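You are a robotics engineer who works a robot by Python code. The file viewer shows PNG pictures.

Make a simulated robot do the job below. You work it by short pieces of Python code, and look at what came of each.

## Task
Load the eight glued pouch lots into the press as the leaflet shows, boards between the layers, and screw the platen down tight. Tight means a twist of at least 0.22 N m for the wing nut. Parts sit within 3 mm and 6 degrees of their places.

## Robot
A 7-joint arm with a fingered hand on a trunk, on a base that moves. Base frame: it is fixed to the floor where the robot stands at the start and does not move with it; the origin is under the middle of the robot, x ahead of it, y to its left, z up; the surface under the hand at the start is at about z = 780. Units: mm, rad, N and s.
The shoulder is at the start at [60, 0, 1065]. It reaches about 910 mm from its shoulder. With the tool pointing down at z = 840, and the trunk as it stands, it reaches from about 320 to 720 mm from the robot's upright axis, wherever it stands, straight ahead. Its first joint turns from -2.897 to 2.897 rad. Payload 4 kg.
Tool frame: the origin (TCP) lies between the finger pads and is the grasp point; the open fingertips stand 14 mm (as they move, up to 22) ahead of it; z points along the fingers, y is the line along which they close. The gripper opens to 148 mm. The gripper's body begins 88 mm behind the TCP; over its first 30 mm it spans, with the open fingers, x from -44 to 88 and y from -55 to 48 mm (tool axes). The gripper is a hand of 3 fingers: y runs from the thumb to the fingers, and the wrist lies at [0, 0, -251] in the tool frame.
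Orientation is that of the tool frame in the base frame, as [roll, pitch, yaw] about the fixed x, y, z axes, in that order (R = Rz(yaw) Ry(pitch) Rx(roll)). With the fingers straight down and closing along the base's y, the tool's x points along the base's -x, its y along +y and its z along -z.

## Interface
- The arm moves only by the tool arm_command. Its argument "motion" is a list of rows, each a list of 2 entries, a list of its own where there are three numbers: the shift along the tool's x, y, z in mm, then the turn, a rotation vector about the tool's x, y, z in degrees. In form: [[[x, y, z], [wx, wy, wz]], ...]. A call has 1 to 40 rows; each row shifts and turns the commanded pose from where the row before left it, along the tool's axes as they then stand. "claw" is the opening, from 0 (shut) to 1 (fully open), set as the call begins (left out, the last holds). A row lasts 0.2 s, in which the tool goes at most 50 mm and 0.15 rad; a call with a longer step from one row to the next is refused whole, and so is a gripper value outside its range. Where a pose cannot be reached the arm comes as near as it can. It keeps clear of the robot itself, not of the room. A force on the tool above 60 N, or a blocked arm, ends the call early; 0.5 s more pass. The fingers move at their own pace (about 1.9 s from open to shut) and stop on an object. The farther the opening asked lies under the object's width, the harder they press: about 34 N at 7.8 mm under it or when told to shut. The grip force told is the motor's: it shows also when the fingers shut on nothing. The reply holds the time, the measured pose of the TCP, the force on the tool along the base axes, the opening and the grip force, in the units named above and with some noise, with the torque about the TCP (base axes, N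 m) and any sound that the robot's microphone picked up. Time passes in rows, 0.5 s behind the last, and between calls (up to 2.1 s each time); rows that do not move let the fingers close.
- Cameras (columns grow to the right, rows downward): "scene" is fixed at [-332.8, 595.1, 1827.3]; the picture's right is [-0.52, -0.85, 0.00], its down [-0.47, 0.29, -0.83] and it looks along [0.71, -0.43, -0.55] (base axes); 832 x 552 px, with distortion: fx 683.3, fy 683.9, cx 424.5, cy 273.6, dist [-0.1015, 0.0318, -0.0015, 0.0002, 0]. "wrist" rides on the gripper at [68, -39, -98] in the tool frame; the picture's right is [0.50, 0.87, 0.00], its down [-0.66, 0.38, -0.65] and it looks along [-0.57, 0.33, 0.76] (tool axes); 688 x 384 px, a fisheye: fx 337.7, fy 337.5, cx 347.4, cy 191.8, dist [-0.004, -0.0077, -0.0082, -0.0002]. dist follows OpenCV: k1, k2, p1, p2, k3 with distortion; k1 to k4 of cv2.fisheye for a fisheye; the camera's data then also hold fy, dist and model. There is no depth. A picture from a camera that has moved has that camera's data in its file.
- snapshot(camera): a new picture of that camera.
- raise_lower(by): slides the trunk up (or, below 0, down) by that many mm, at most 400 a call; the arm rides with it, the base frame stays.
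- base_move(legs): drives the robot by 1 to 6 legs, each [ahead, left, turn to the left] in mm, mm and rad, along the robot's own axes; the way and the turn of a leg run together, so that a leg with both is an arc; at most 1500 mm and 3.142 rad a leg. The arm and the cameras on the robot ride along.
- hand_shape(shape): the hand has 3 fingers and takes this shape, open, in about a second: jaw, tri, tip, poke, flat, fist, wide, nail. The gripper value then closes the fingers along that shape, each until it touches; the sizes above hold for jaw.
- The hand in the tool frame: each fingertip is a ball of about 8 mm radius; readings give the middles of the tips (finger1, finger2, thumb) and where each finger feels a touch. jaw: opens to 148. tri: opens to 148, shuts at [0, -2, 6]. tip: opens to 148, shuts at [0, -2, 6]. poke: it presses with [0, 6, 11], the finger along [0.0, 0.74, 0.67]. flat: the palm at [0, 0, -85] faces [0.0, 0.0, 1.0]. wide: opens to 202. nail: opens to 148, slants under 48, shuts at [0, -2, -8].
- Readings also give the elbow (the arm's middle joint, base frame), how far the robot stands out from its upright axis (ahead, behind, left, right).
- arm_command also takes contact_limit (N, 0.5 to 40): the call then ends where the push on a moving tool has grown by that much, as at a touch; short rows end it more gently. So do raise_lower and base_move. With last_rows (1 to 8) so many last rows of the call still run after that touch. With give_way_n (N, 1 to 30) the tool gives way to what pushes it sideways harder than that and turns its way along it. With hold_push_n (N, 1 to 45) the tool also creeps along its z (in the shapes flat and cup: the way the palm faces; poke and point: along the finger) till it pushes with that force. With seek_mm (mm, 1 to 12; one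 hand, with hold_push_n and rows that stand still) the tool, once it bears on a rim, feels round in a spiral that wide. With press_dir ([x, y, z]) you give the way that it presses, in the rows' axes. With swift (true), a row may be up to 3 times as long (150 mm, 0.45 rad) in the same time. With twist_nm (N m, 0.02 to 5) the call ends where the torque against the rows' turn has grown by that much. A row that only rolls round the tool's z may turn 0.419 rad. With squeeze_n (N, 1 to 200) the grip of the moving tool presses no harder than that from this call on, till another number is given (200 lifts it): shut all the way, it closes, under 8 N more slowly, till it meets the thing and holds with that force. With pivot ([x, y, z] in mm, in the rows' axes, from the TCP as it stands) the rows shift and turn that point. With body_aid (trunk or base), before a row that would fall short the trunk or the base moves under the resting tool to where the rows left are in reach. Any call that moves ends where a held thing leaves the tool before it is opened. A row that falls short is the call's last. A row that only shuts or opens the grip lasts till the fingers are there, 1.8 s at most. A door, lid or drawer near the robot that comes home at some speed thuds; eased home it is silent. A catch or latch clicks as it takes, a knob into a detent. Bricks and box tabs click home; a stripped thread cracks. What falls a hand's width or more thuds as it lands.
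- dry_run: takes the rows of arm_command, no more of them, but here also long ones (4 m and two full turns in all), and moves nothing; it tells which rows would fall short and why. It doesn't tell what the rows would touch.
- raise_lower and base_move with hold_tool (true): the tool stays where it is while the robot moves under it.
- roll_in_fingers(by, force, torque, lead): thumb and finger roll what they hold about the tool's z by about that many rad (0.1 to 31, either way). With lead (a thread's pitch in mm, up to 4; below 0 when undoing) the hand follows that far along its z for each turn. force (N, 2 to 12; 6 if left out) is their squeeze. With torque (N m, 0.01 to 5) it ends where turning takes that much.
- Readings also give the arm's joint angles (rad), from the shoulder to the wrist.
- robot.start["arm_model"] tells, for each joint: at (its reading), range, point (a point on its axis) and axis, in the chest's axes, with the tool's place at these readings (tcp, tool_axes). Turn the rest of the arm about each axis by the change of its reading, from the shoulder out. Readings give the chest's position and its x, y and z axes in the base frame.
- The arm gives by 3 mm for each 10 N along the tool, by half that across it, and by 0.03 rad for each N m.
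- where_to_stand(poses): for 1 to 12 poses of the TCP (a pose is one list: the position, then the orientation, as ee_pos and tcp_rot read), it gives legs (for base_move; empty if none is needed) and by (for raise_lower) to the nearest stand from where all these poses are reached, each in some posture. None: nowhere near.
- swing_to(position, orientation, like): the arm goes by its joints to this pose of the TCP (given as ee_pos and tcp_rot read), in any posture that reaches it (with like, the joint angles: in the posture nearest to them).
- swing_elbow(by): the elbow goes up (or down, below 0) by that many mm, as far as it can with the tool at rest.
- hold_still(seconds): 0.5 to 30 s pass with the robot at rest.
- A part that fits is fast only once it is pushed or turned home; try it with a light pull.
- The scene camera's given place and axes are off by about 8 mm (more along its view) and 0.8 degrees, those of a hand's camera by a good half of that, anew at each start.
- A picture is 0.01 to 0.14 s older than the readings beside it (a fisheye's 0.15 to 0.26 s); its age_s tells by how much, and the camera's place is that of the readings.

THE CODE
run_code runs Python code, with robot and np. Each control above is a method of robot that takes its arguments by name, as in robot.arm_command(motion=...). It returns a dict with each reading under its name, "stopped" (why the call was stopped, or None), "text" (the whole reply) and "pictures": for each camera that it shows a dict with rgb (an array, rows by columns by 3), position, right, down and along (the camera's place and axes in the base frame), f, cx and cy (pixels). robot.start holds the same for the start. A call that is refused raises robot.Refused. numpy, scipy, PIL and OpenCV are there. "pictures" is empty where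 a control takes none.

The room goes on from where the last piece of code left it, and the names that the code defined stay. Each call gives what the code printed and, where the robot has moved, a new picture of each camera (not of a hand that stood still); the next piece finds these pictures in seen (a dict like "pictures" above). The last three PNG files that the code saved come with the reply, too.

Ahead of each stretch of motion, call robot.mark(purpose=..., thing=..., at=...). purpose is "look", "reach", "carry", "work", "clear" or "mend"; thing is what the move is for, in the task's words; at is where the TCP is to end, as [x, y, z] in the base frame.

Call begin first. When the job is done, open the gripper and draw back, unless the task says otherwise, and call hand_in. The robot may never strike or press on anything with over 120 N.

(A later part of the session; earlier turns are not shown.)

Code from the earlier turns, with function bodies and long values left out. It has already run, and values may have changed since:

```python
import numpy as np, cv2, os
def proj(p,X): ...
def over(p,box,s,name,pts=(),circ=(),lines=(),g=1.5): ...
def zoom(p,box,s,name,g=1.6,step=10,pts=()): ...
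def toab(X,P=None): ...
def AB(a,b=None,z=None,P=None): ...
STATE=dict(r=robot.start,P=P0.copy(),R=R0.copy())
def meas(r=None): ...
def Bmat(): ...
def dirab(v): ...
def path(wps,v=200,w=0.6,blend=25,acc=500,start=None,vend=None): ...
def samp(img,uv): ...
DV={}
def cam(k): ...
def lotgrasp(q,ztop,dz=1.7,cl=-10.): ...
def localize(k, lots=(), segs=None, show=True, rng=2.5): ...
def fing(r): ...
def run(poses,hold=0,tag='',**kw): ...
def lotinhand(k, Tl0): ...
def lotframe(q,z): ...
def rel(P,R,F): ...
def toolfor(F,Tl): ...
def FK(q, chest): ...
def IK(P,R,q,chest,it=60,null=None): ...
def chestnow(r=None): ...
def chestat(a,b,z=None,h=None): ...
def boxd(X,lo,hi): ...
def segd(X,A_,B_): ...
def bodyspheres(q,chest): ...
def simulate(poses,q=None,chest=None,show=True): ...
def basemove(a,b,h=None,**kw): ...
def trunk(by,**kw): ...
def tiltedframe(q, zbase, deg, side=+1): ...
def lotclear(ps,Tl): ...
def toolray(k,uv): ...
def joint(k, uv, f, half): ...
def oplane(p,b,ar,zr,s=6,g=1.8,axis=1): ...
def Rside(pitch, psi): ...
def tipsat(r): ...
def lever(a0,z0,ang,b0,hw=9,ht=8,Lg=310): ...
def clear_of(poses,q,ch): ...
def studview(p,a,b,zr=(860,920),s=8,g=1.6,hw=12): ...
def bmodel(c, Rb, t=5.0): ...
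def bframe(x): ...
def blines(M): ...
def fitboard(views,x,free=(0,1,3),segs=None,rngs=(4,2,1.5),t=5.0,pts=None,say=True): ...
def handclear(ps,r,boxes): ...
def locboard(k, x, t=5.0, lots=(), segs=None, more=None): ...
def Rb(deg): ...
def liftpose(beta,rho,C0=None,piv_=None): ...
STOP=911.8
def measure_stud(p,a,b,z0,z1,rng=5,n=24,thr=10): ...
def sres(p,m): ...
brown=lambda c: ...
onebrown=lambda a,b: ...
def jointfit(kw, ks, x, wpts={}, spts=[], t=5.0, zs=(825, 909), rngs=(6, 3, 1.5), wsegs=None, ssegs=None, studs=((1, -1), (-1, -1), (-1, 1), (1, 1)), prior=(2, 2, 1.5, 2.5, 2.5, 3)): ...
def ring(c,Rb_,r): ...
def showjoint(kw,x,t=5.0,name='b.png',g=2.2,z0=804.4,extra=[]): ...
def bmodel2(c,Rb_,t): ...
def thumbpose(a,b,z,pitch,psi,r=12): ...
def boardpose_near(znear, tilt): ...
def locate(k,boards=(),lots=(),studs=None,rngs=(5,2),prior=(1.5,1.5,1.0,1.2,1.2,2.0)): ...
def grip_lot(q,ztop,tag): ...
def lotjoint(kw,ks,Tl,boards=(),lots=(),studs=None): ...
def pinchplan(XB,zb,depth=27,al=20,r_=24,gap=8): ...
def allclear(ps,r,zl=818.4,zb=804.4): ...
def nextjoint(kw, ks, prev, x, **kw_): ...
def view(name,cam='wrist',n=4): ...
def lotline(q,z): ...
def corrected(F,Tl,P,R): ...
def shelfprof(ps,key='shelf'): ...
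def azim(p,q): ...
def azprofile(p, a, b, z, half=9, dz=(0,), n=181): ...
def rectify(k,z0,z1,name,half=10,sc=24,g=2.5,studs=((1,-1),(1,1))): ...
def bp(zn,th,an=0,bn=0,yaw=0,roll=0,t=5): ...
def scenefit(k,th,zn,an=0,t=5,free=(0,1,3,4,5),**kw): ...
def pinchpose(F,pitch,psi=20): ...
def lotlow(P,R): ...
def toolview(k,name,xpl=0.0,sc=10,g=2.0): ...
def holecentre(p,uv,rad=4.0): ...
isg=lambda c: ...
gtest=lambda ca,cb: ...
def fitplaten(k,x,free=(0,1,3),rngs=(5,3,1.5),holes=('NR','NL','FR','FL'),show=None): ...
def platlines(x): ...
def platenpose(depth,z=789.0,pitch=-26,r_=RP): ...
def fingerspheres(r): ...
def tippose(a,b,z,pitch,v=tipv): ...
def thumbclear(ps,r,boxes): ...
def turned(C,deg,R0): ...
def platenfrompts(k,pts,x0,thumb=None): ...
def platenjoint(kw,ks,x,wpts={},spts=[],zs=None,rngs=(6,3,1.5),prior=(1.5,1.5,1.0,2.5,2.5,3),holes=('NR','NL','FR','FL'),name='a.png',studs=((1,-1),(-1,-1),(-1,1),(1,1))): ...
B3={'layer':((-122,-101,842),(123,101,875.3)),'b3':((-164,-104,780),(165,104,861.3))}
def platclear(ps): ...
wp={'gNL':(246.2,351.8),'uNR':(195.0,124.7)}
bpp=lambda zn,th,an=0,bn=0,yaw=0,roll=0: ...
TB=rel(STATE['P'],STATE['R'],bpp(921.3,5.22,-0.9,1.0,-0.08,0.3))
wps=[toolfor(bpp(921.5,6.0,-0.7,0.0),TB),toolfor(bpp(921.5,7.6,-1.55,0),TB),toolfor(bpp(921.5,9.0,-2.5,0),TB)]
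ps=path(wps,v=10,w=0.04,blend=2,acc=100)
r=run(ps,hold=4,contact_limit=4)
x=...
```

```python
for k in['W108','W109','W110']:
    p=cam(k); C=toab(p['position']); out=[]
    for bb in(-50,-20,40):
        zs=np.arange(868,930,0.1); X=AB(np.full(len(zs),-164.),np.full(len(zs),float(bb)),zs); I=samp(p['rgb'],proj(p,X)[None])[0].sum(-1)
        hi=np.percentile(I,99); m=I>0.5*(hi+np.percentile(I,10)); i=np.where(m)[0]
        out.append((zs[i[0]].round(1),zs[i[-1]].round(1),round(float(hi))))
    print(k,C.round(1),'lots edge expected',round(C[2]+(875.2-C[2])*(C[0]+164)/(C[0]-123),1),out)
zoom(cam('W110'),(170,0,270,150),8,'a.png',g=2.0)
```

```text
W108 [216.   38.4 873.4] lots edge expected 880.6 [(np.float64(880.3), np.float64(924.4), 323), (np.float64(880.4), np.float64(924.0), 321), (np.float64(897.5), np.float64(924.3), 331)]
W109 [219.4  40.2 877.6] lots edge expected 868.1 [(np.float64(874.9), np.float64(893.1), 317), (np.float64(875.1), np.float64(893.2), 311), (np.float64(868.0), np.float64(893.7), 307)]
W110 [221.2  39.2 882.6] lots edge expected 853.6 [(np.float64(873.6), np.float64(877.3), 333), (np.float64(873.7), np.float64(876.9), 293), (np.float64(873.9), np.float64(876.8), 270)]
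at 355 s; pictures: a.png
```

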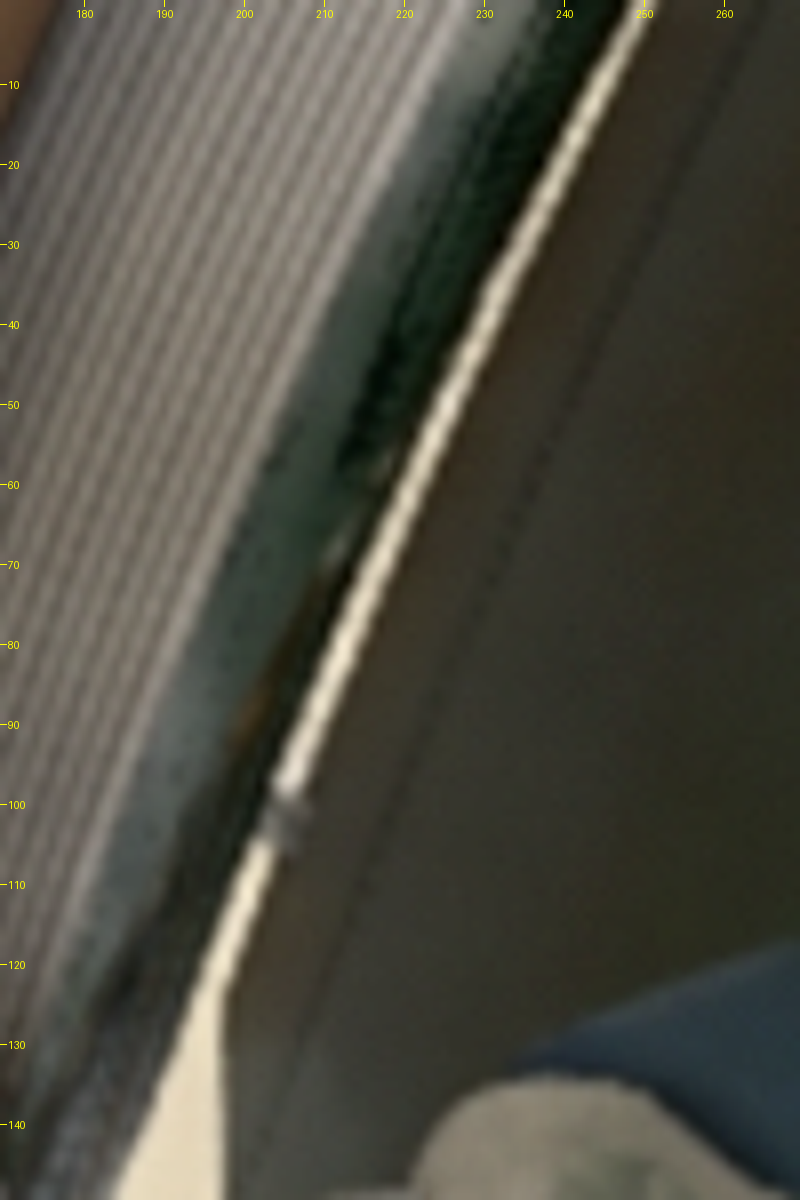

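```python
F0=bpp(921.5,8.1,-1.7,-1.0,0,0); tv=np.array([0,-28.0,4.0])
Tb=F0[1].T@(STATE['P']+STATE['R']@tv-F0[0]); print('thumb in platen (cmd frame)',Tb)
R_now=STATE['R'].copy(); p_now=np.degrees(np.arcsin(R_now[2,2])); print('pitch',p_now)
def rollpose(F,th,dp,ds=0):
    # hand pitched down by dp from R_now, thumb rolling under the platen (slope th), slid out by ds
    R=Rb(dp)@R_now; drho=np.radians(dp-(th-8.1)); T=F[0]+F[1]@(Tb+[8*drho+ds,0,0]); return T-R@tv,R
w1=rollpose(bpp(919,9.2,-2.4,0),9.2,6.5); w2=rollpose(bpp(915.5,8.6,-1.9,0),8.6,19)
ps=path([w1],v=12,w=0.08,blend=2,acc=100); print(thumbclear(ps,31,B3))
r=run(ps,contact_limit=8)
print('Fab',Bmat().T@np.array(r['wrist_force']))
if not r['stopped']:
    ps=path([w2],v=20,w=0.2,blend=2,acc=100); print(thumbclear(ps,31,B3))
    r=run(ps,hold=4,claw=0.0,squeeze_n=14,contact_limit=8)
print('Fab',Bmat().T@np.array(r.get('mean force',r['wrist_force'])))
view('S111','scene'); view('W111')
x=np.r_[toab(bpp(915.5,8.6,-1.9)[0]),0,8.6,0]; x=fitplaten('S111',x,free=(0,1,3,4,5),rngs=(4,3,1.5),holes=('NL','FL'))
x=platenjoint('W111','S111',x,zs=(865,908),rngs=(7,4,2.5,1.5),name='b.png',holes=('NL','FL'))
rectify('W111',890,925,'a.png',sc=26,g=2.5,half=12)
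```

```text
thumb in platen (cmd frame) [109.88   0.61 -19.83]
pitch 8.541473577712981
{'layer': [12.5, 12.8, 13.1, 13.4, 13.7, 14.1, 14.4, 14.7], 'b3': [6.4, 6.6, 6.9, 7.1, 7.3, 7.6, 7.9, 8.1]}
 t 356.8 stop None | abz [116.11  -1.63 937.7 ] err [-1.58  1.77 -1.53] [-1.84 -0.47  0.22] | F [-2.8, 5.5, -3.5] T [0.14, 0.08, 0.01] | w 23.5 33.9
    tips [[3.2, 0.1, 4.7], [-6.4, 0.6, 4.1], [0.0, -27.7, 3.1]] ['touch: [-, -, [0.1, -23.7, 5.0]]']
Fab [ 6.05 -1.23 -3.5 ]
{'layer': [15.8, 16.5, 17.0, 17.6, 18.2, 18.8], 'b3': [9.1, 10.4, 11.7, 13.1, 14.5, 15.9]}
 t 358.9 stop None | abz [111.6  -0.7 936.3] err [-0.52  1.44 -0.5 ] [-1.41 -0.36  0.27] | F [-3.7, 4.3, -5.0] T [0.08, 0.07, -0.02] | w 21.9 13.4
    tips [[3.4, -0.8, 3.6], [-5.6, -1.1, 4.1], [-0.6, -29.5, 6.3]] ['mean force: [-2.59, 3.95, -4.3]', 'touch: [-, -, [-0.2, -25.0, 6.0]]']
Fab [ 4.5  -1.44 -4.3 ]
platen [ -3.62   1.22 911.35  -0.05   7.99   1.6 ] [('cFL', 'cFR', 33, np.float64(-0.01)), ('cFR', 'cNR', 10, np.float64(0.08)), ('uNL', 'uFL', 6, np.float64(0.09)), ('uNR', 'uNL', 40, np.float64(-0.19)), ('cNL', 'cFL', 12, np.float64(0.14)), ('cNL', 'cNR', 24, np.float64(-0.4))] {'NL': array([-0.29,  0.42]), 'FL': array([-0.02, -0.  ])}
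platen [ -3.08   0.44 912.18  -0.15   8.2    1.45] D [  0.1    2.02   1.13  -2.11 -13.56   0.37] [('uNL', 'uFL', 4, 0.41), ('uNR', 'uNL', 39, 0.16), ('uNR', 'uFR', 33, 0.35)] 3 {'NL': [-0.12, 0.21], 'FL': [-0.01, -0.04]}
{'NR': [0.9, 1.9, 871.7], 'NL': [-2.2, 0.0, 913.5], 'FR': [1.2, 1.7, 875.2], 'FL': [-1.9, -0.1, 917.1]}
(1, -1) right of picture = [-0.79  0.61]
(1, 1) right of picture = [0.34 0.94]
at 359 s; pictures: scene, wrist, b.png, a.png
```

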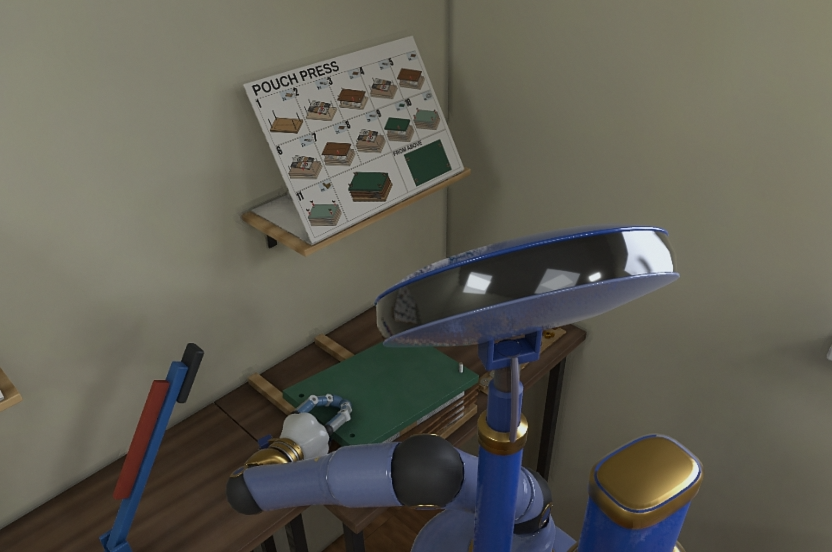

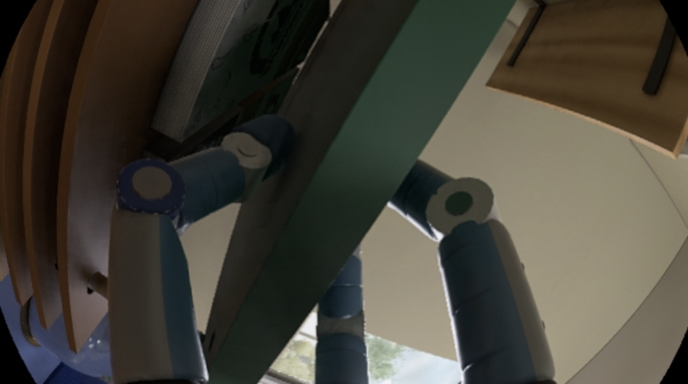

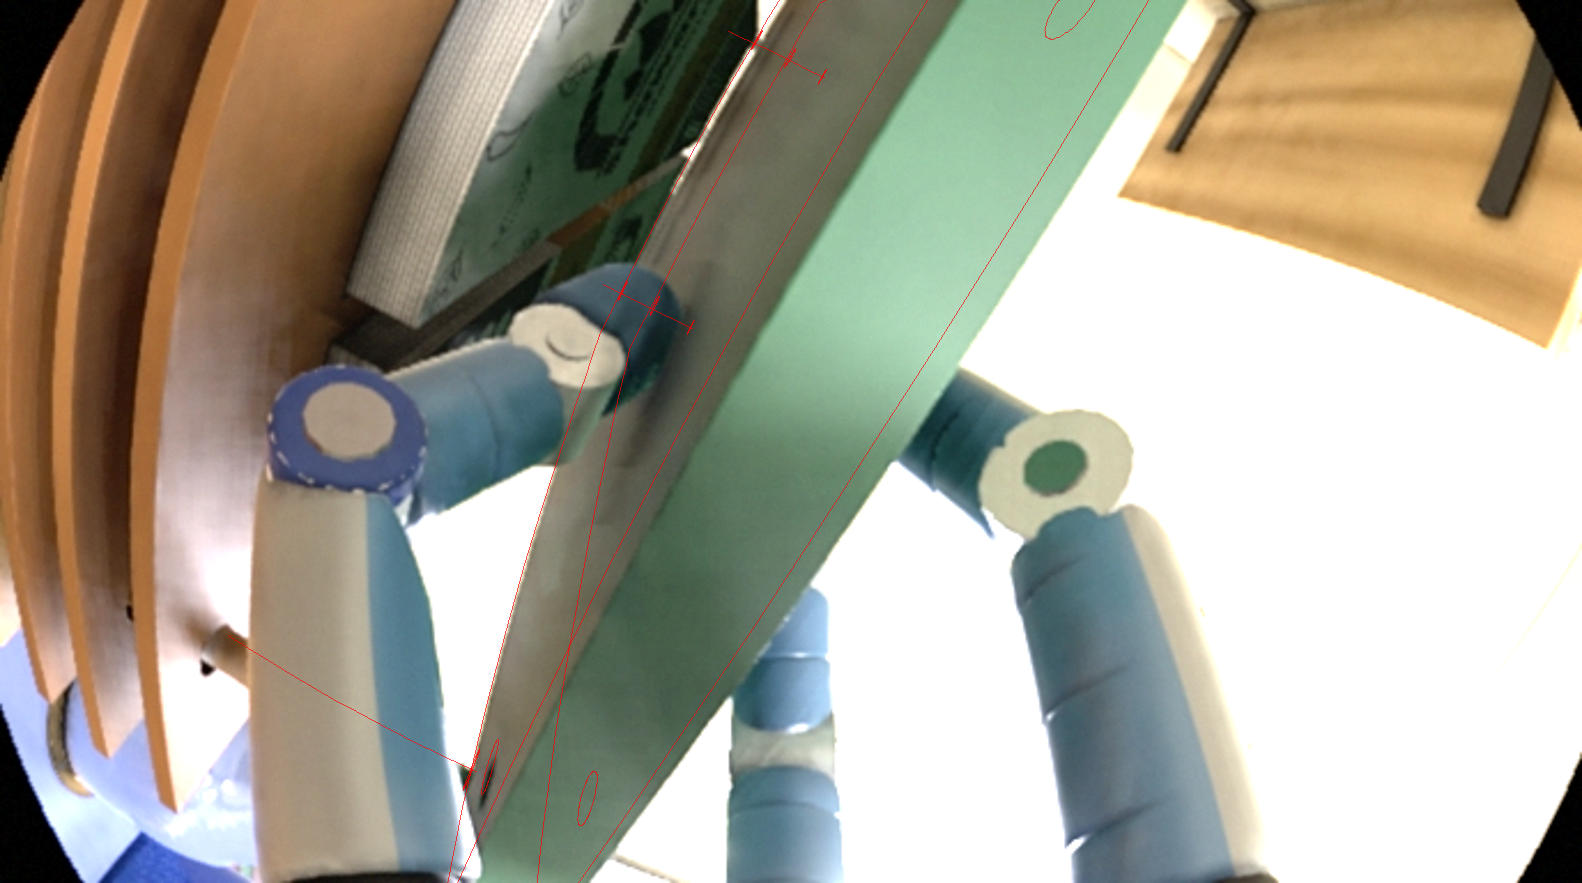

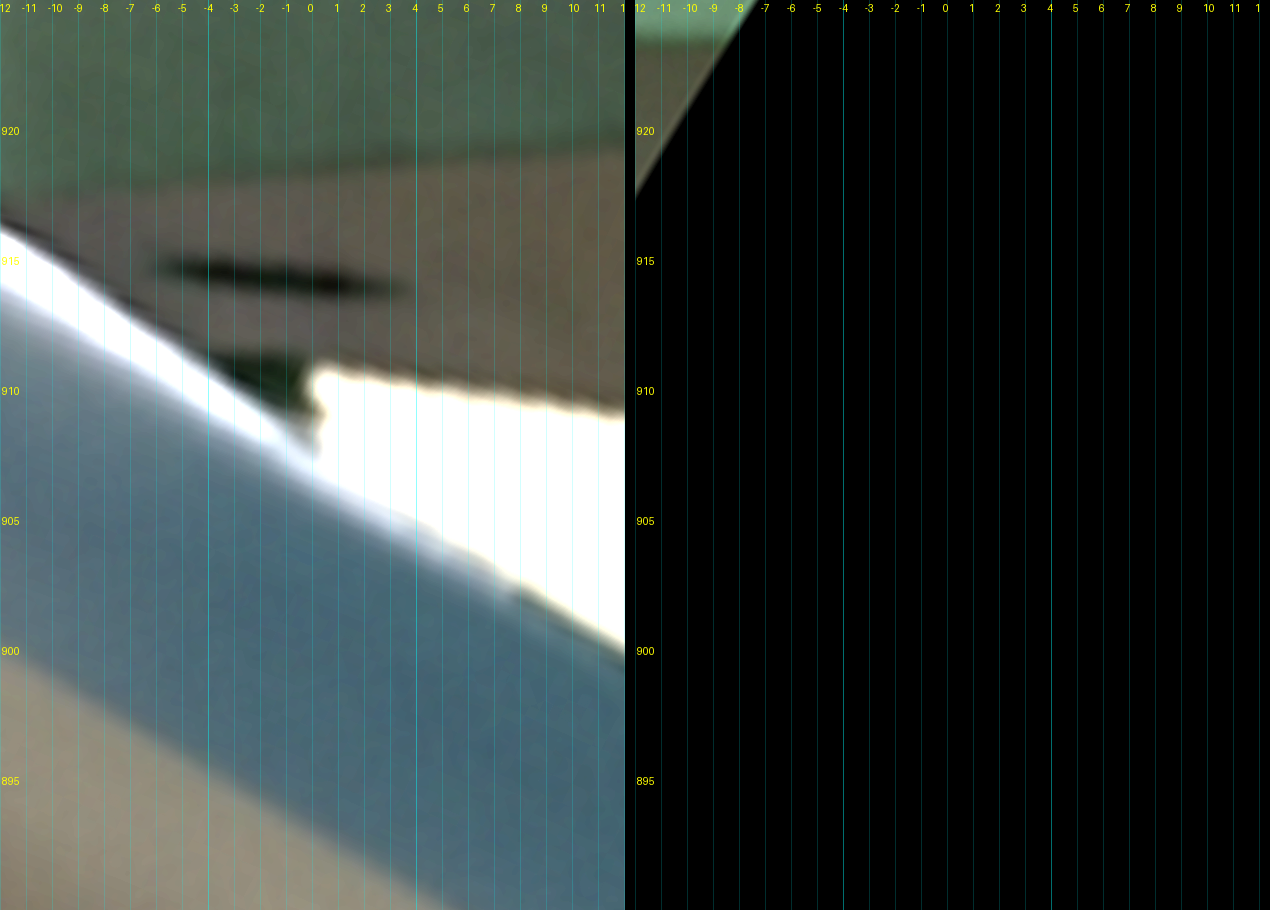

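```python
P0,R0=STATE['P'].copy(),STATE['R'].copy()
ds=[(1.5,-0.3,0),(2.8,-0.5,-0.5),(3.3,-0.6,-1.5),(3.5,-0.6,-3),(3.7,-0.6,-4.5),(3.9,-0.6,-6),(4.0,-0.6,-7.5)]
r=run([(P0+dirab(d),R0) for d in ds[:2]],hold=0)
print('Fab',Bmat().T@np.array(r['wrist_force']))
r=run([(P0+dirab(d),R0) for d in ds[2:]],hold=3,contact_limit=4)
print('Fab',Bmat().T@np.array(r.get('mean force',r['wrist_force'])))
view('S112','scene'); view('W112')
x=np.r_[toab(bpp(908,7,-1)[0]),0,7,0]; x=fitplaten('S112',x,free=(0,1,3,4,5),rngs=(4,3,1.5),holes=('NL','FL'),show=(270,330,490,490))
M=bmodel(*bframe(x),18); print({n:(toab(M['g'+n])-[i*146.8,j*70,0]).round(1).tolist() for n,(i,j) in dict(NR=(-1,-1),NL=(1,-1),FR=(-1,1),FL=(1,1)).items()})
DV['W112']=np.zeros(6); rectify('W112',890,925,'b.png',sc=26,g=2.5,half=12,studs=((1,-1),))
```

```text
t 359.6 stop None | abz [112.6   -1.67 935.8 ] err [-0.5  -0.43 -0.5 ] [-1.41 -0.36  0.15] | F [-0.3, 0.6, -5.4] T [0.04, 0.07, 0.01] | w 21.9 14.1
    tips [[3.4, -0.8, 3.6], [-5.6, -1.1, 4.1], [-0.6, -29.5, 6.3]] ['touch: [-, -, [0.2, -25.0, 6.8]]']
Fab [ 0.66 -0.13 -5.4 ]
 t 361.2 stop stopped in row 6: the force on the tool changed by as much as was asked; the commanded pose now lies on the row's line, as far along as the tool got | abz [113.04  -1.03 932.9 ] err [ 0.42 -0.96  3.6 ] [-2.92 -0.74  0.15] | F [-0.9, 0.6, -4.7] T [0.04, 0.03, 0.01] | w 21.0 13.8
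    tips [[5.4, -0.5, 3.1], [-5.3, 0.6, 4.0], [-0.1, -28.6, 5.7]] ['touch: [-, -, [-0.1, -23.2, 5.6]]', "stopped in row 6: the force on the tool changed by as much as was asked; the commanded pose now lies on the row's line, as far along as the tool got"]
Fab [ 0.82 -0.71 -4.7 ]
platen [ -3.55   1.42 907.98  -0.1    7.58   0.39] [('cFL', 'cFR', 30, np.float64(0.01)), ('cFR', 'cNR', 11, np.float64(0.04)), ('uNL', 'uFL', 9, np.float64(0.07)), ('uNR', 'uNL', 42, np.float64(-0.15)), ('cNL', 'cFL', 17, np.float64(0.11)), ('cNL', 'cNR', 25, np.float64(-0.44))] {'NL': array([-0.08,  0.4 ]), 'FL': array([-0.04,  0.05])}
{'NR': [0.0, 2.0, 870.3], 'NL': [-2.6, 1.2, 909.0], 'FR': [0.3, 1.9, 871.2], 'FL': [-2.4, 1.1, 910.0]}
(1, -1) right of picture = [-0.8   0.61]
at 361 s; pictures: scene, wrist, a.png, b.png
```

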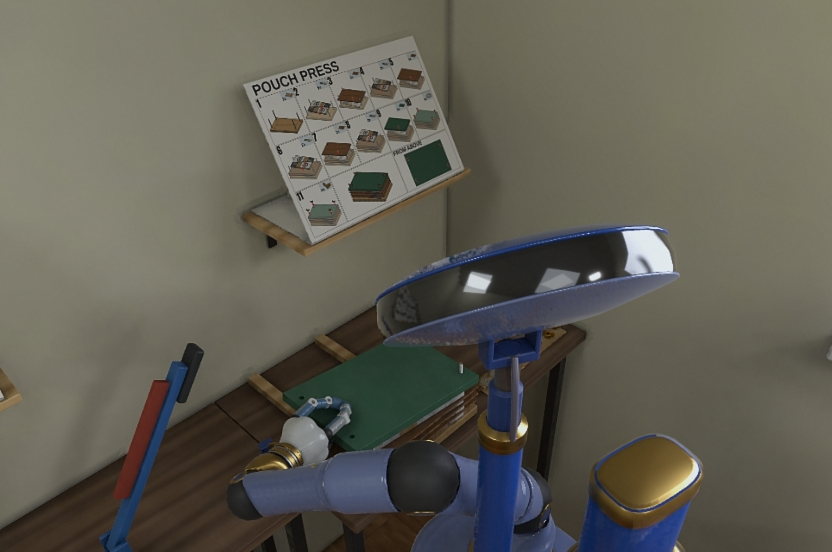

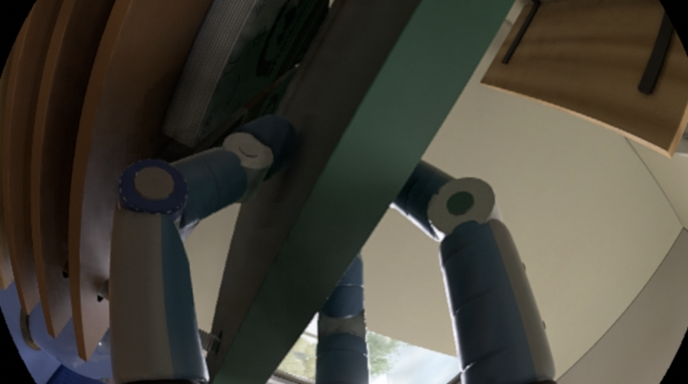

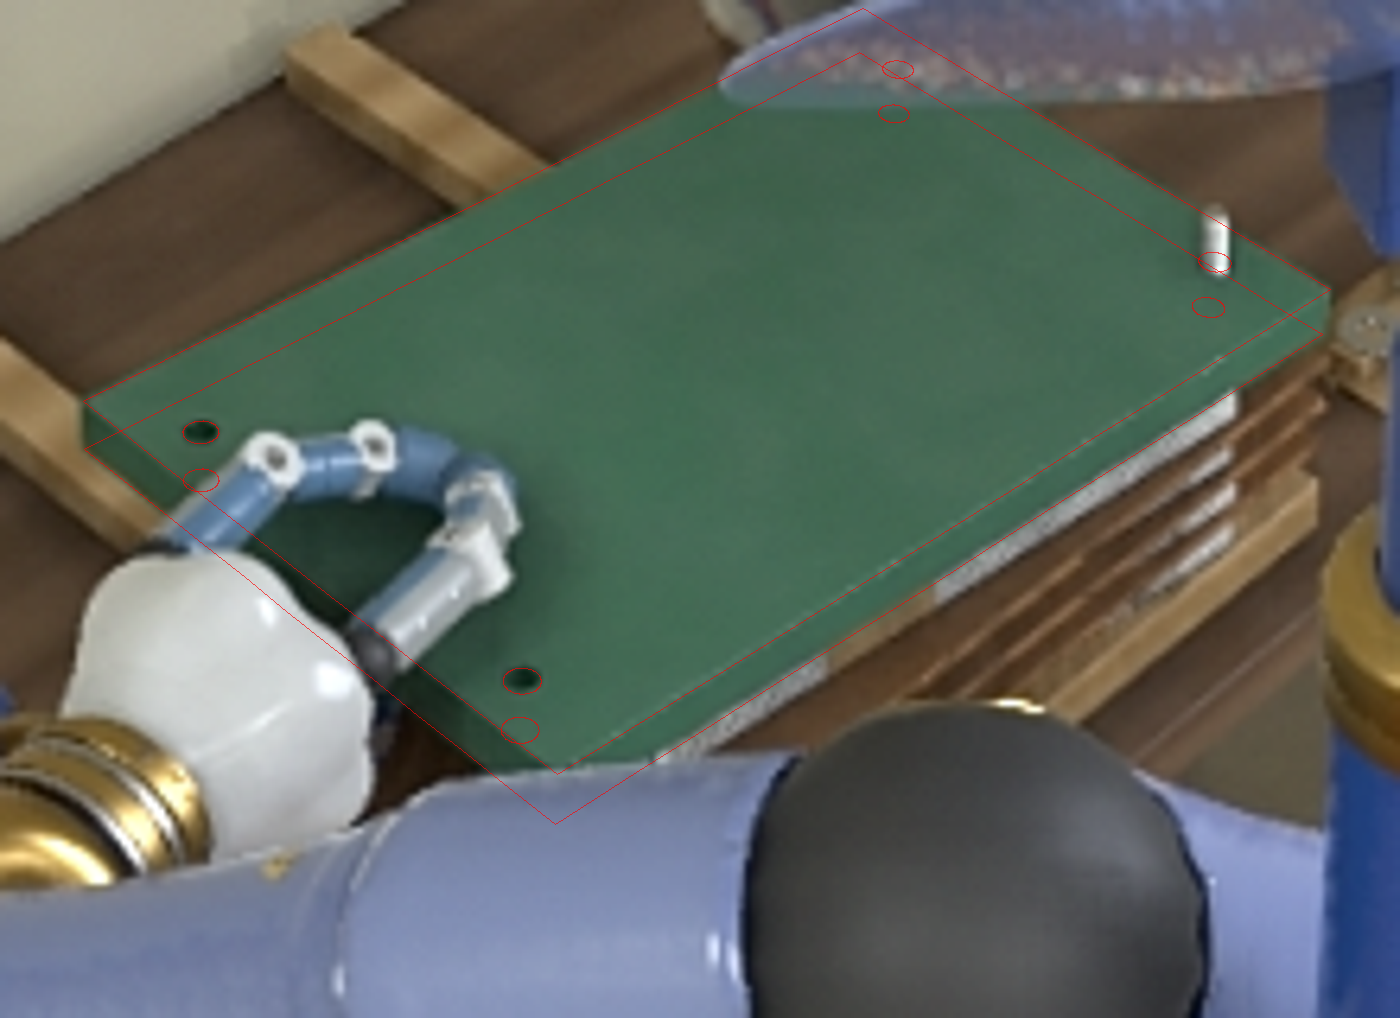

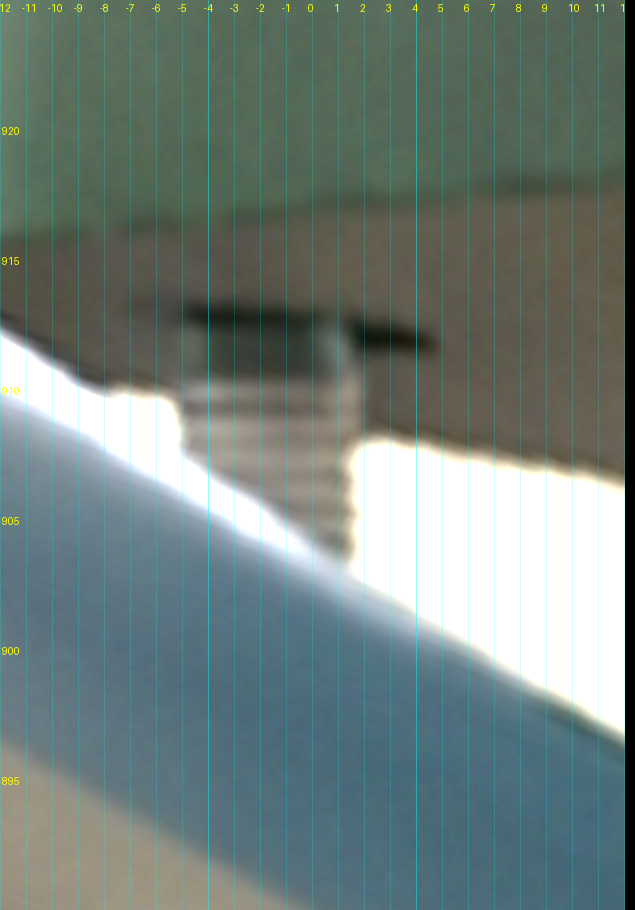

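```python
P0,R0=STATE['P'].copy(),STATE['R'].copy()
r=run([(P0+dirab([1.0,0,0]),R0),(P0+dirab([1.8,0,0]),R0)],hold=2)
print('Fab',Bmat().T@np.array(r['mean force']))
r=run([(P0+dirab(d),R0) for d in [(1.9,0,-1),(2.0,0,-2),(2.1,0,-3),(2.3,0,-4.2),(2.5,0,-5.5),(2.6,0,-7)]],hold=3,contact_limit=5)
print('Fab',Bmat().T@np.array(r.get('mean force',r['wrist_force'])))
view('S113','scene'); view('W113')
DV['W113']=np.zeros(6); rectify('W113',890,925,'b.png',sc=26,g=2.5,half=12,studs=((1,-1),))
```

```text
t 362.1 stop None | abz [113.33  -0.95 932.8 ] err [ 0.48 -1.44 -0.1 ] [ 0.    0.   -0.11] | F [0.9, -3.5, -5.2] T [-0.02, 0.04, 0.0] | w 20.8 13.7
    tips [[5.4, -0.5, 3.1], [-5.3, 0.6, 4.0], [-0.1, -28.6, 5.7]] ['mean force: [0.37, -2.8, -4.78]', 'touch: [-, -, [0.2, -24.4, 6.1]]']
Fab [-2.8  -0.39 -4.78]
 t 364.1 stop None | abz [115.81  -1.3  924.6 ] err [-0.31  0.09 -1.3 ] [-0.25  0.18 -0.  ] | F [0.4, -5.3, -4.3] T [-0.07, 0.01, -0.02] | w 20.7 13.5
    tips [[5.4, -0.5, 3.1], [-5.3, 0.6, 4.0], [-0.1, -28.6, 5.7]] ['mean force: [0.17, -3.78, -4.52]', 'touch: [-, -, [0.7, -24.2, 5.8]]']
Fab [-3.69 -0.84 -4.52]
(1, -1) right of picture = [-0.79  0.61]
at 364 s; pictures: scene, wrist, b.png
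```

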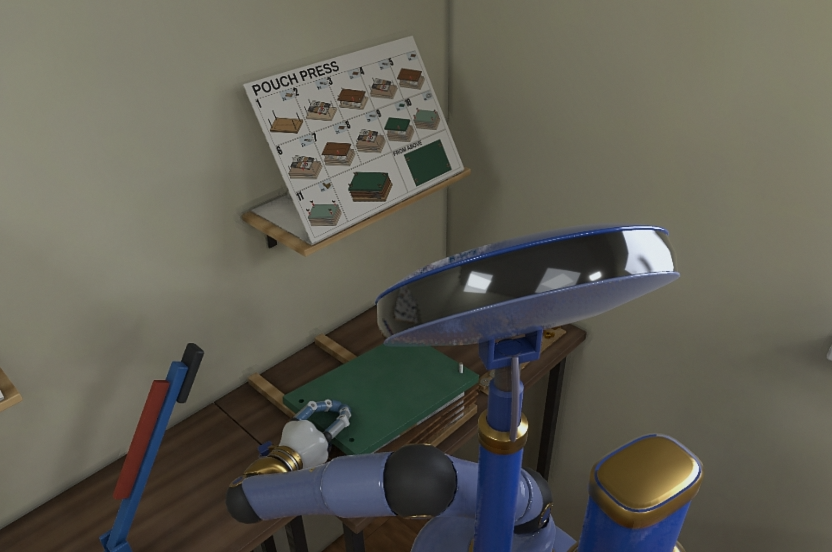

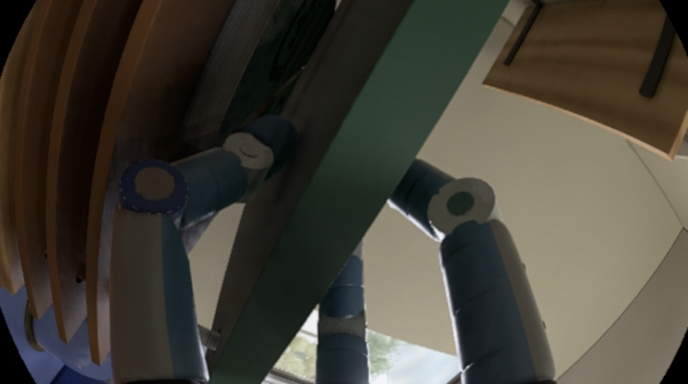

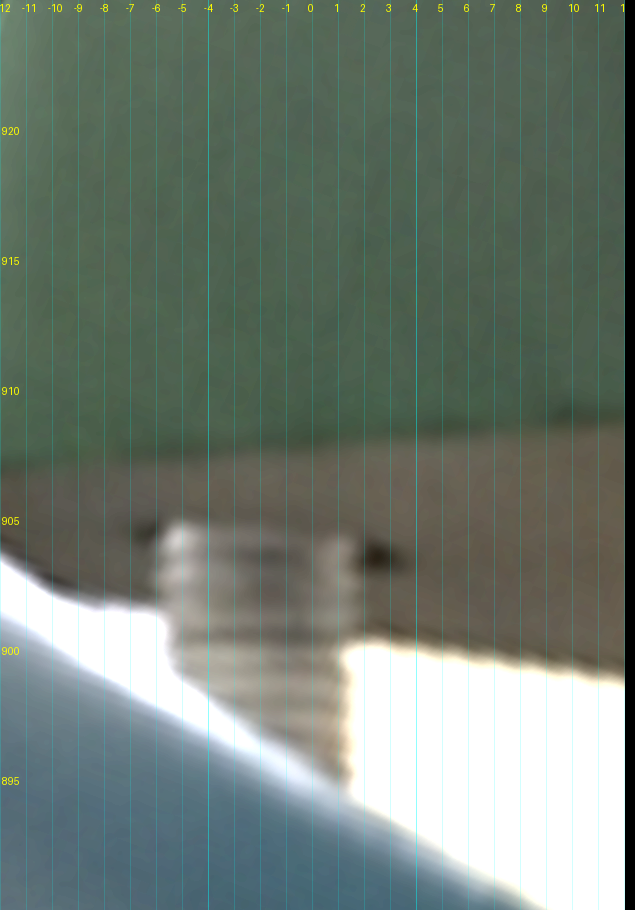

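```python
tv=np.array([0,-28.8,5.7]); T=toab(STATE['P']+STATE['R']@tv); print(T,np.degrees(np.arcsin(STATE['R'][2,2])),toab(meas(r)[0]+meas(r)[1]@tv))
wps=[tippose(126,T[1]-0.3,T[2]-0.5,-14,tv),tippose(141,T[1]-0.3,887.0,-22,tv)]
ps=path(wps,v=30,w=0.25,blend=4,acc=150); print(thumbclear(ps,29,B3)); allclear(ps,29,zl=875.3,zb=861.3)
r=run(ps,hold=1,claw=0.284,contact_limit=8)
print('Fab',Bmat().T@np.array(r['wrist_force']))
if not r['stopped']:
    r=run([],hold=5,claw=0.0,squeeze_n=12)
    print('Fab',Bmat().T@np.array(r['mean force']))
view('S114','scene'); view('W114')
x=np.r_[toab(bpp(891,3.3,0.5)[0]),0,3.3,0]; x=fitplaten('S114',x,free=(0,1,3,4),rngs=(4,3,1.5),holes=('NL','FL'),show=(270,330,490,490))
M=bmodel(*bframe(x),18); print({n:(toab(M['g'+n])-[i*146.8,j*70,0]).round(1).tolist() for n,(i,j) in dict(NR=(-1,-1),NL=(1,-1),FR=(-1,1),FL=(1,1)).items()})
DV['W114']=np.zeros(6); rectify('W114',872,905,'b.png',sc=26,g=2.5,half=12)
```

```text
[113.79   0.61 896.65] -6.825421041501527 [113.87   0.21 895.35]
{'layer': [10.6, 12.2, 11.6, 10.5, 11.0, 12.6], 'b3': [5.3, 9.3, 13.5, 16.3, 16.8, 16.9]}
min studs/board/lots/table [34.  6. 11. 86.]
 t 366.0 stop None | abz [136.09   1.92 914.1 ] err [ 0.07  0.44 -1.74] [ 1.17 -0.04  0.04] | F [-0.5, -0.9, -3.7] T [-0.12, -0.03, 0.05] | w 54.0 0.1
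    tips [[25.1, 14.0, 5.2], [-25.0, 13.6, 5.7], [-0.3, -40.6, 5.6]] ['touch: [-, -, [0.1, -40.5, -17.9]]']
Fab [-0.73 -0.72 -3.7 ]
 t 369.4 stop None | abz [136.6    1.95 914.3 ] err [-0.03  0.94 -1.54] [ 0.95  0.22 -0.02] | F [-0.4, -0.2, 0.7] T [-0.24, -0.11, -0.05] | w 26.5 12.3
    tips [[5.9, -3.0, 5.9], [-4.0, -3.5, 5.9], [-0.3, -36.5, 4.6]] ['mean force: [-0.16, 0.04, -2.23]', 'touch: [-, -, [0.6, -32.5, 0.0]]']
Fab [ 0.08 -0.14 -2.23]
platen [  1.7   -2.25 900.52   0.     1.9    0.  ] [('cFL', 'cFR', 29, np.float64(0.05)), ('cFR', 'cNR', 11, np.float64(-0.02)), ('uNR', 'uNL', 18, np.float64(-0.12)), ('cNL', 'cNR', 8, np.float64(-0.5))] {}
{'NR': [2.4, -2.2, 877.7], 'NL': [2.2, -2.2, 887.4], 'FR': [2.4, -2.3, 877.7], 'FL': [2.2, -2.3, 887.4]}
(1, -1) right of picture = [-0.72  0.69]
(1, 1) right of picture = [0.24 0.97]
at 369 s; pictures: scene, wrist, a.png, b.png
```

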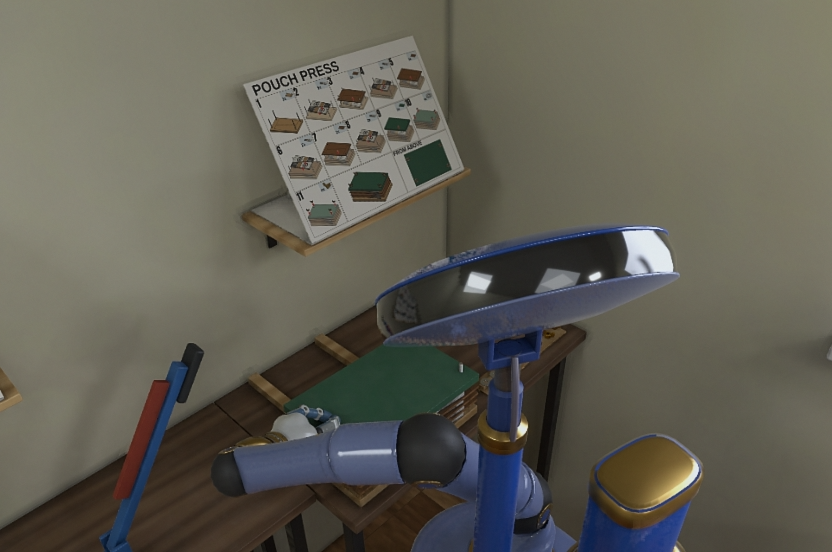

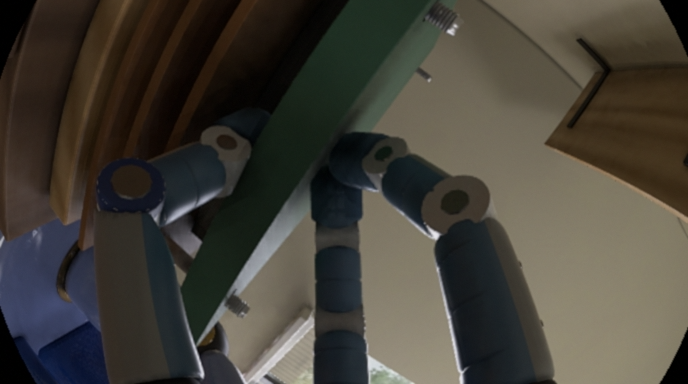

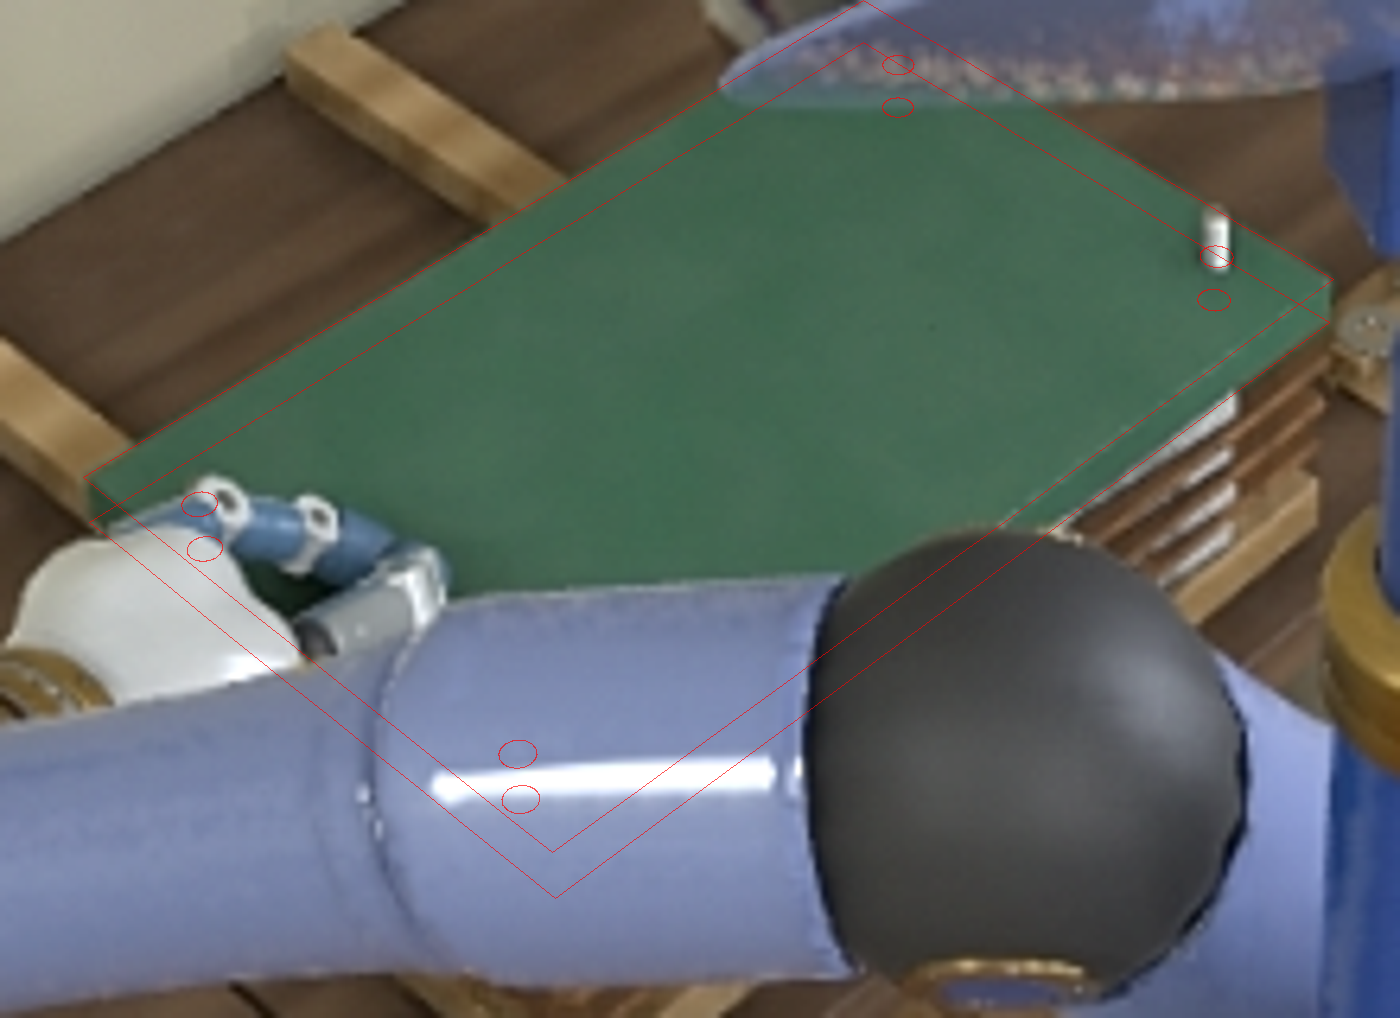

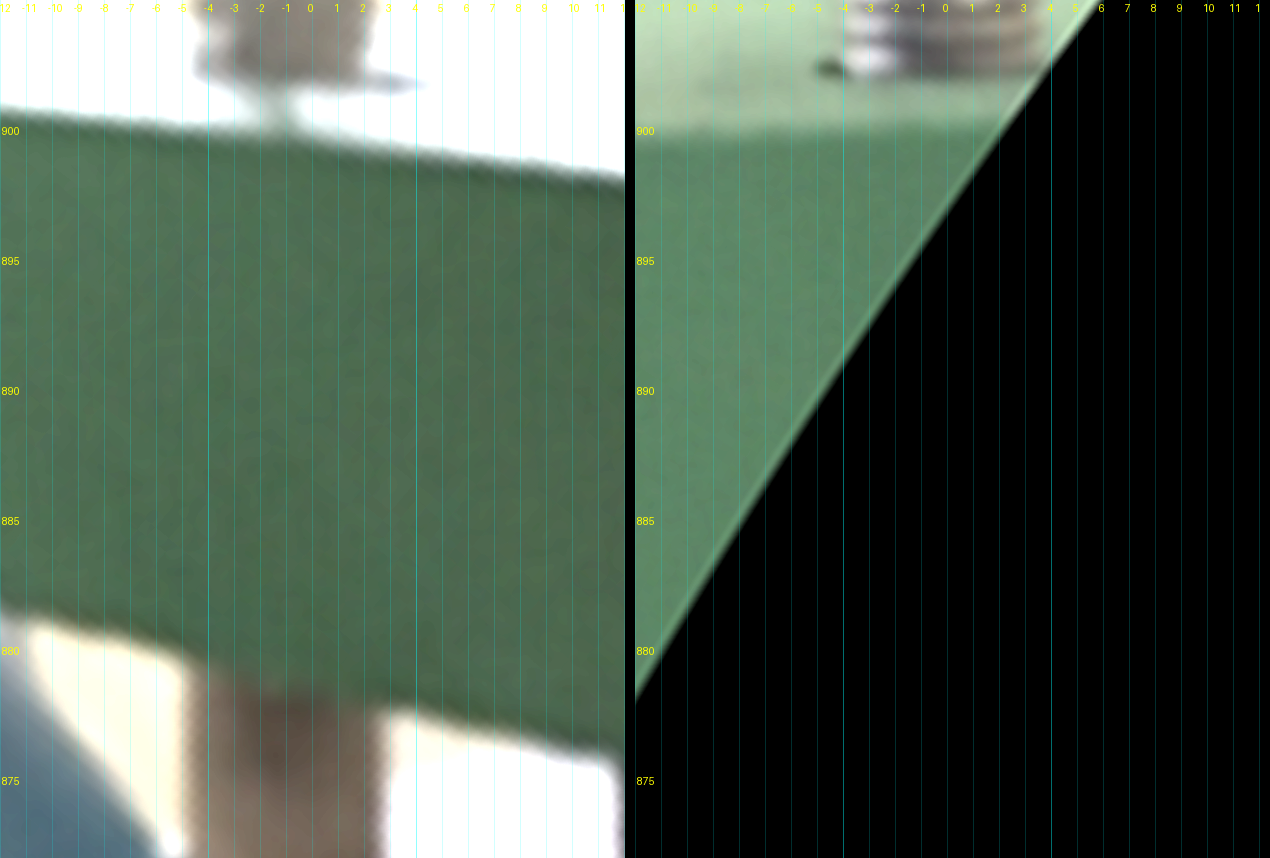

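```python
P0,R0=STATE['P'].copy(),STATE['R'].copy()
r=run([(P0+dirab([0,0,-d]),R0) for d in(1,2,3,4)],hold=3,contact_limit=6)
print('Fab',Bmat().T@np.array(r.get('mean force',r['wrist_force'])))
view('S115','scene'); view('W115')
DV['W115']=np.zeros(6); rectify('W115',872,915,'b.png',sc=22,g=2.0,half=12)
print(toab(meas(r)[0]+meas(r)[1]@np.array(r['fingertips'][2])))
```

```text
t 370.9 stop None | abz [135.85   1.64 910.5 ] err [-0.13  0.14 -1.34] [ 0.8   0.14 -0.02] | F [0.6, 0.6, 1.0] T [-0.31, -0.18, 0.0] | w 26.5 11.9
    tips [[5.9, -3.0, 5.9], [-4.0, -3.5, 5.9], [-0.3, -36.5, 4.6]] ['mean force: [-0.2, 0.48, -0.39]', 'touch: [-, -, [-0.5, -33.1, -1.0]]']
Fab [ 0.52 -0.06 -0.39]
(1, -1) right of picture = [-0.72  0.7 ]
(1, 1) right of picture = [0.26 0.97]
[145.36  -1.03 875.06]
at 371 s; pictures: scene, wrist, b.png
```

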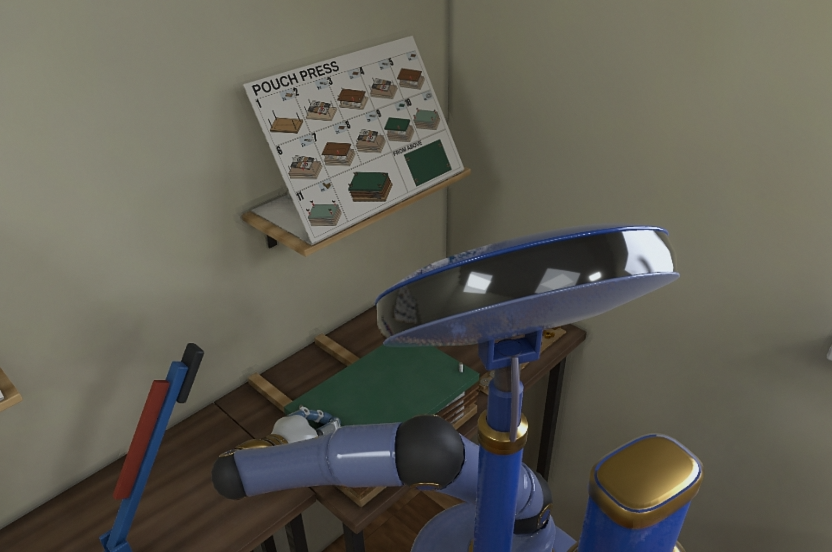

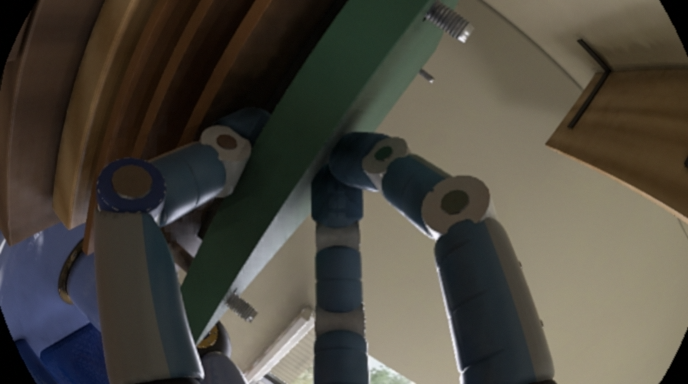

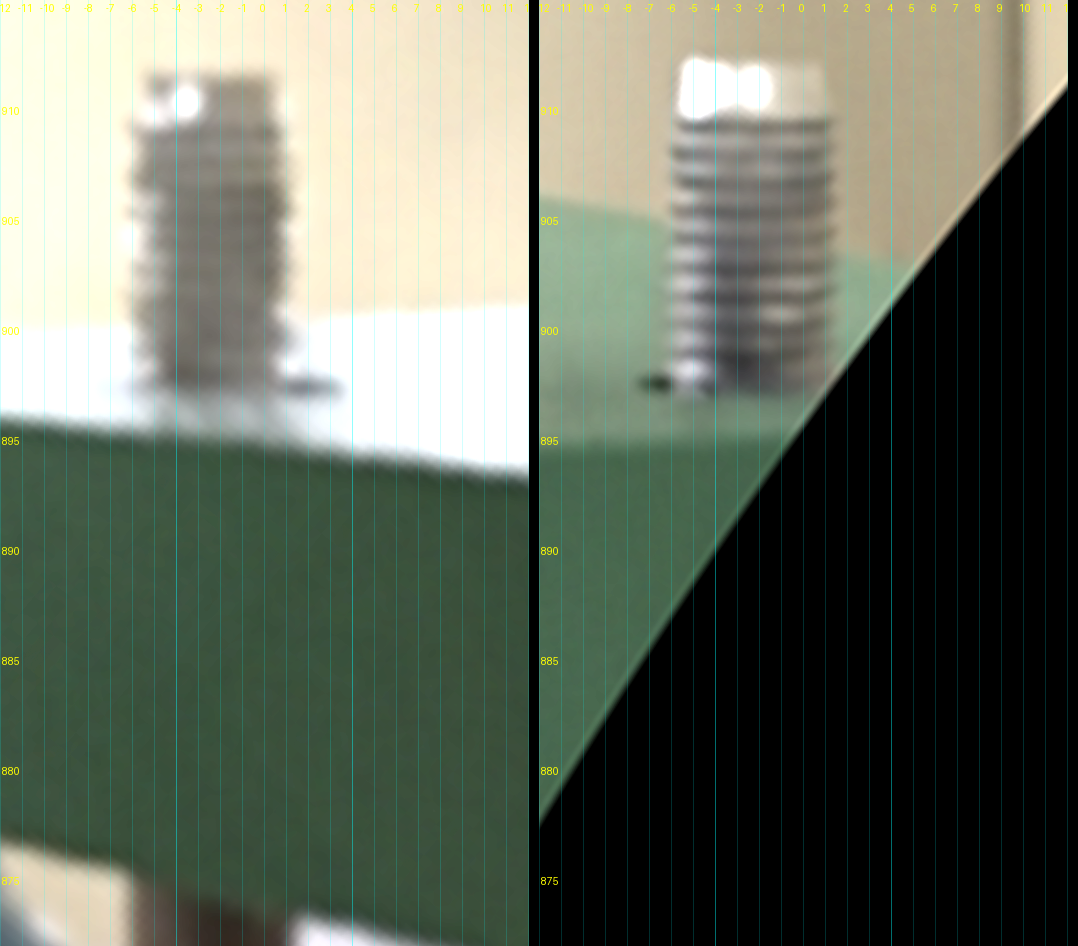

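```python
P0,R0=STATE['P'].copy(),STATE['R'].copy()
robot.mark(purpose='clear',thing='green platen',at=list(P0+dirab([42,-8,1])))
ps=[(P0+dirab([0,0,0.6]),R0),(P0+dirab([0.5,0,1.0]),R0)]+path([(P0+dirab([14,-1,1.0]),R0),(P0+dirab([24,-3,1.0]),R0),(P0+dirab([45,-8,1.5]),R0)],v=25,blend=3,acc=150,start=(P0+dirab([0.5,0,1.0]),R0))
r=run(ps,hold=3,claw=0.243,contact_limit=10)
print('Fab',Bmat().T@np.array(r.get('mean force',r['wrist_force'])))
view('S116','scene'); view('W116')
DV['W116']=np.zeros(6); rectify('W116',858,915,'b.png',sc=17,g=2.0,half=12)
```

```text
t 374.6 stop None | abz [180.64  -6.11 913.7 ] err [ 0.16 -0.    0.36] [ 1.28  0.55 -0.07] | F [-0.4, -0.6, -0.7] T [0.02, -0.05, 0.0] | w 35.5 0.1
    tips [[21.5, 12.5, 5.7], [-22.6, 13.6, 6.0], [-0.2, -25.9, 5.8]] ['mean force: [-0.07, -0.14, -0.28]']
Fab [-0.12 -0.1  -0.28]
(1, -1) right of picture = [-0.57  0.82]
(1, 1) right of picture = [0.23 0.97]
at 375 s; pictures: scene, wrist, b.png
```

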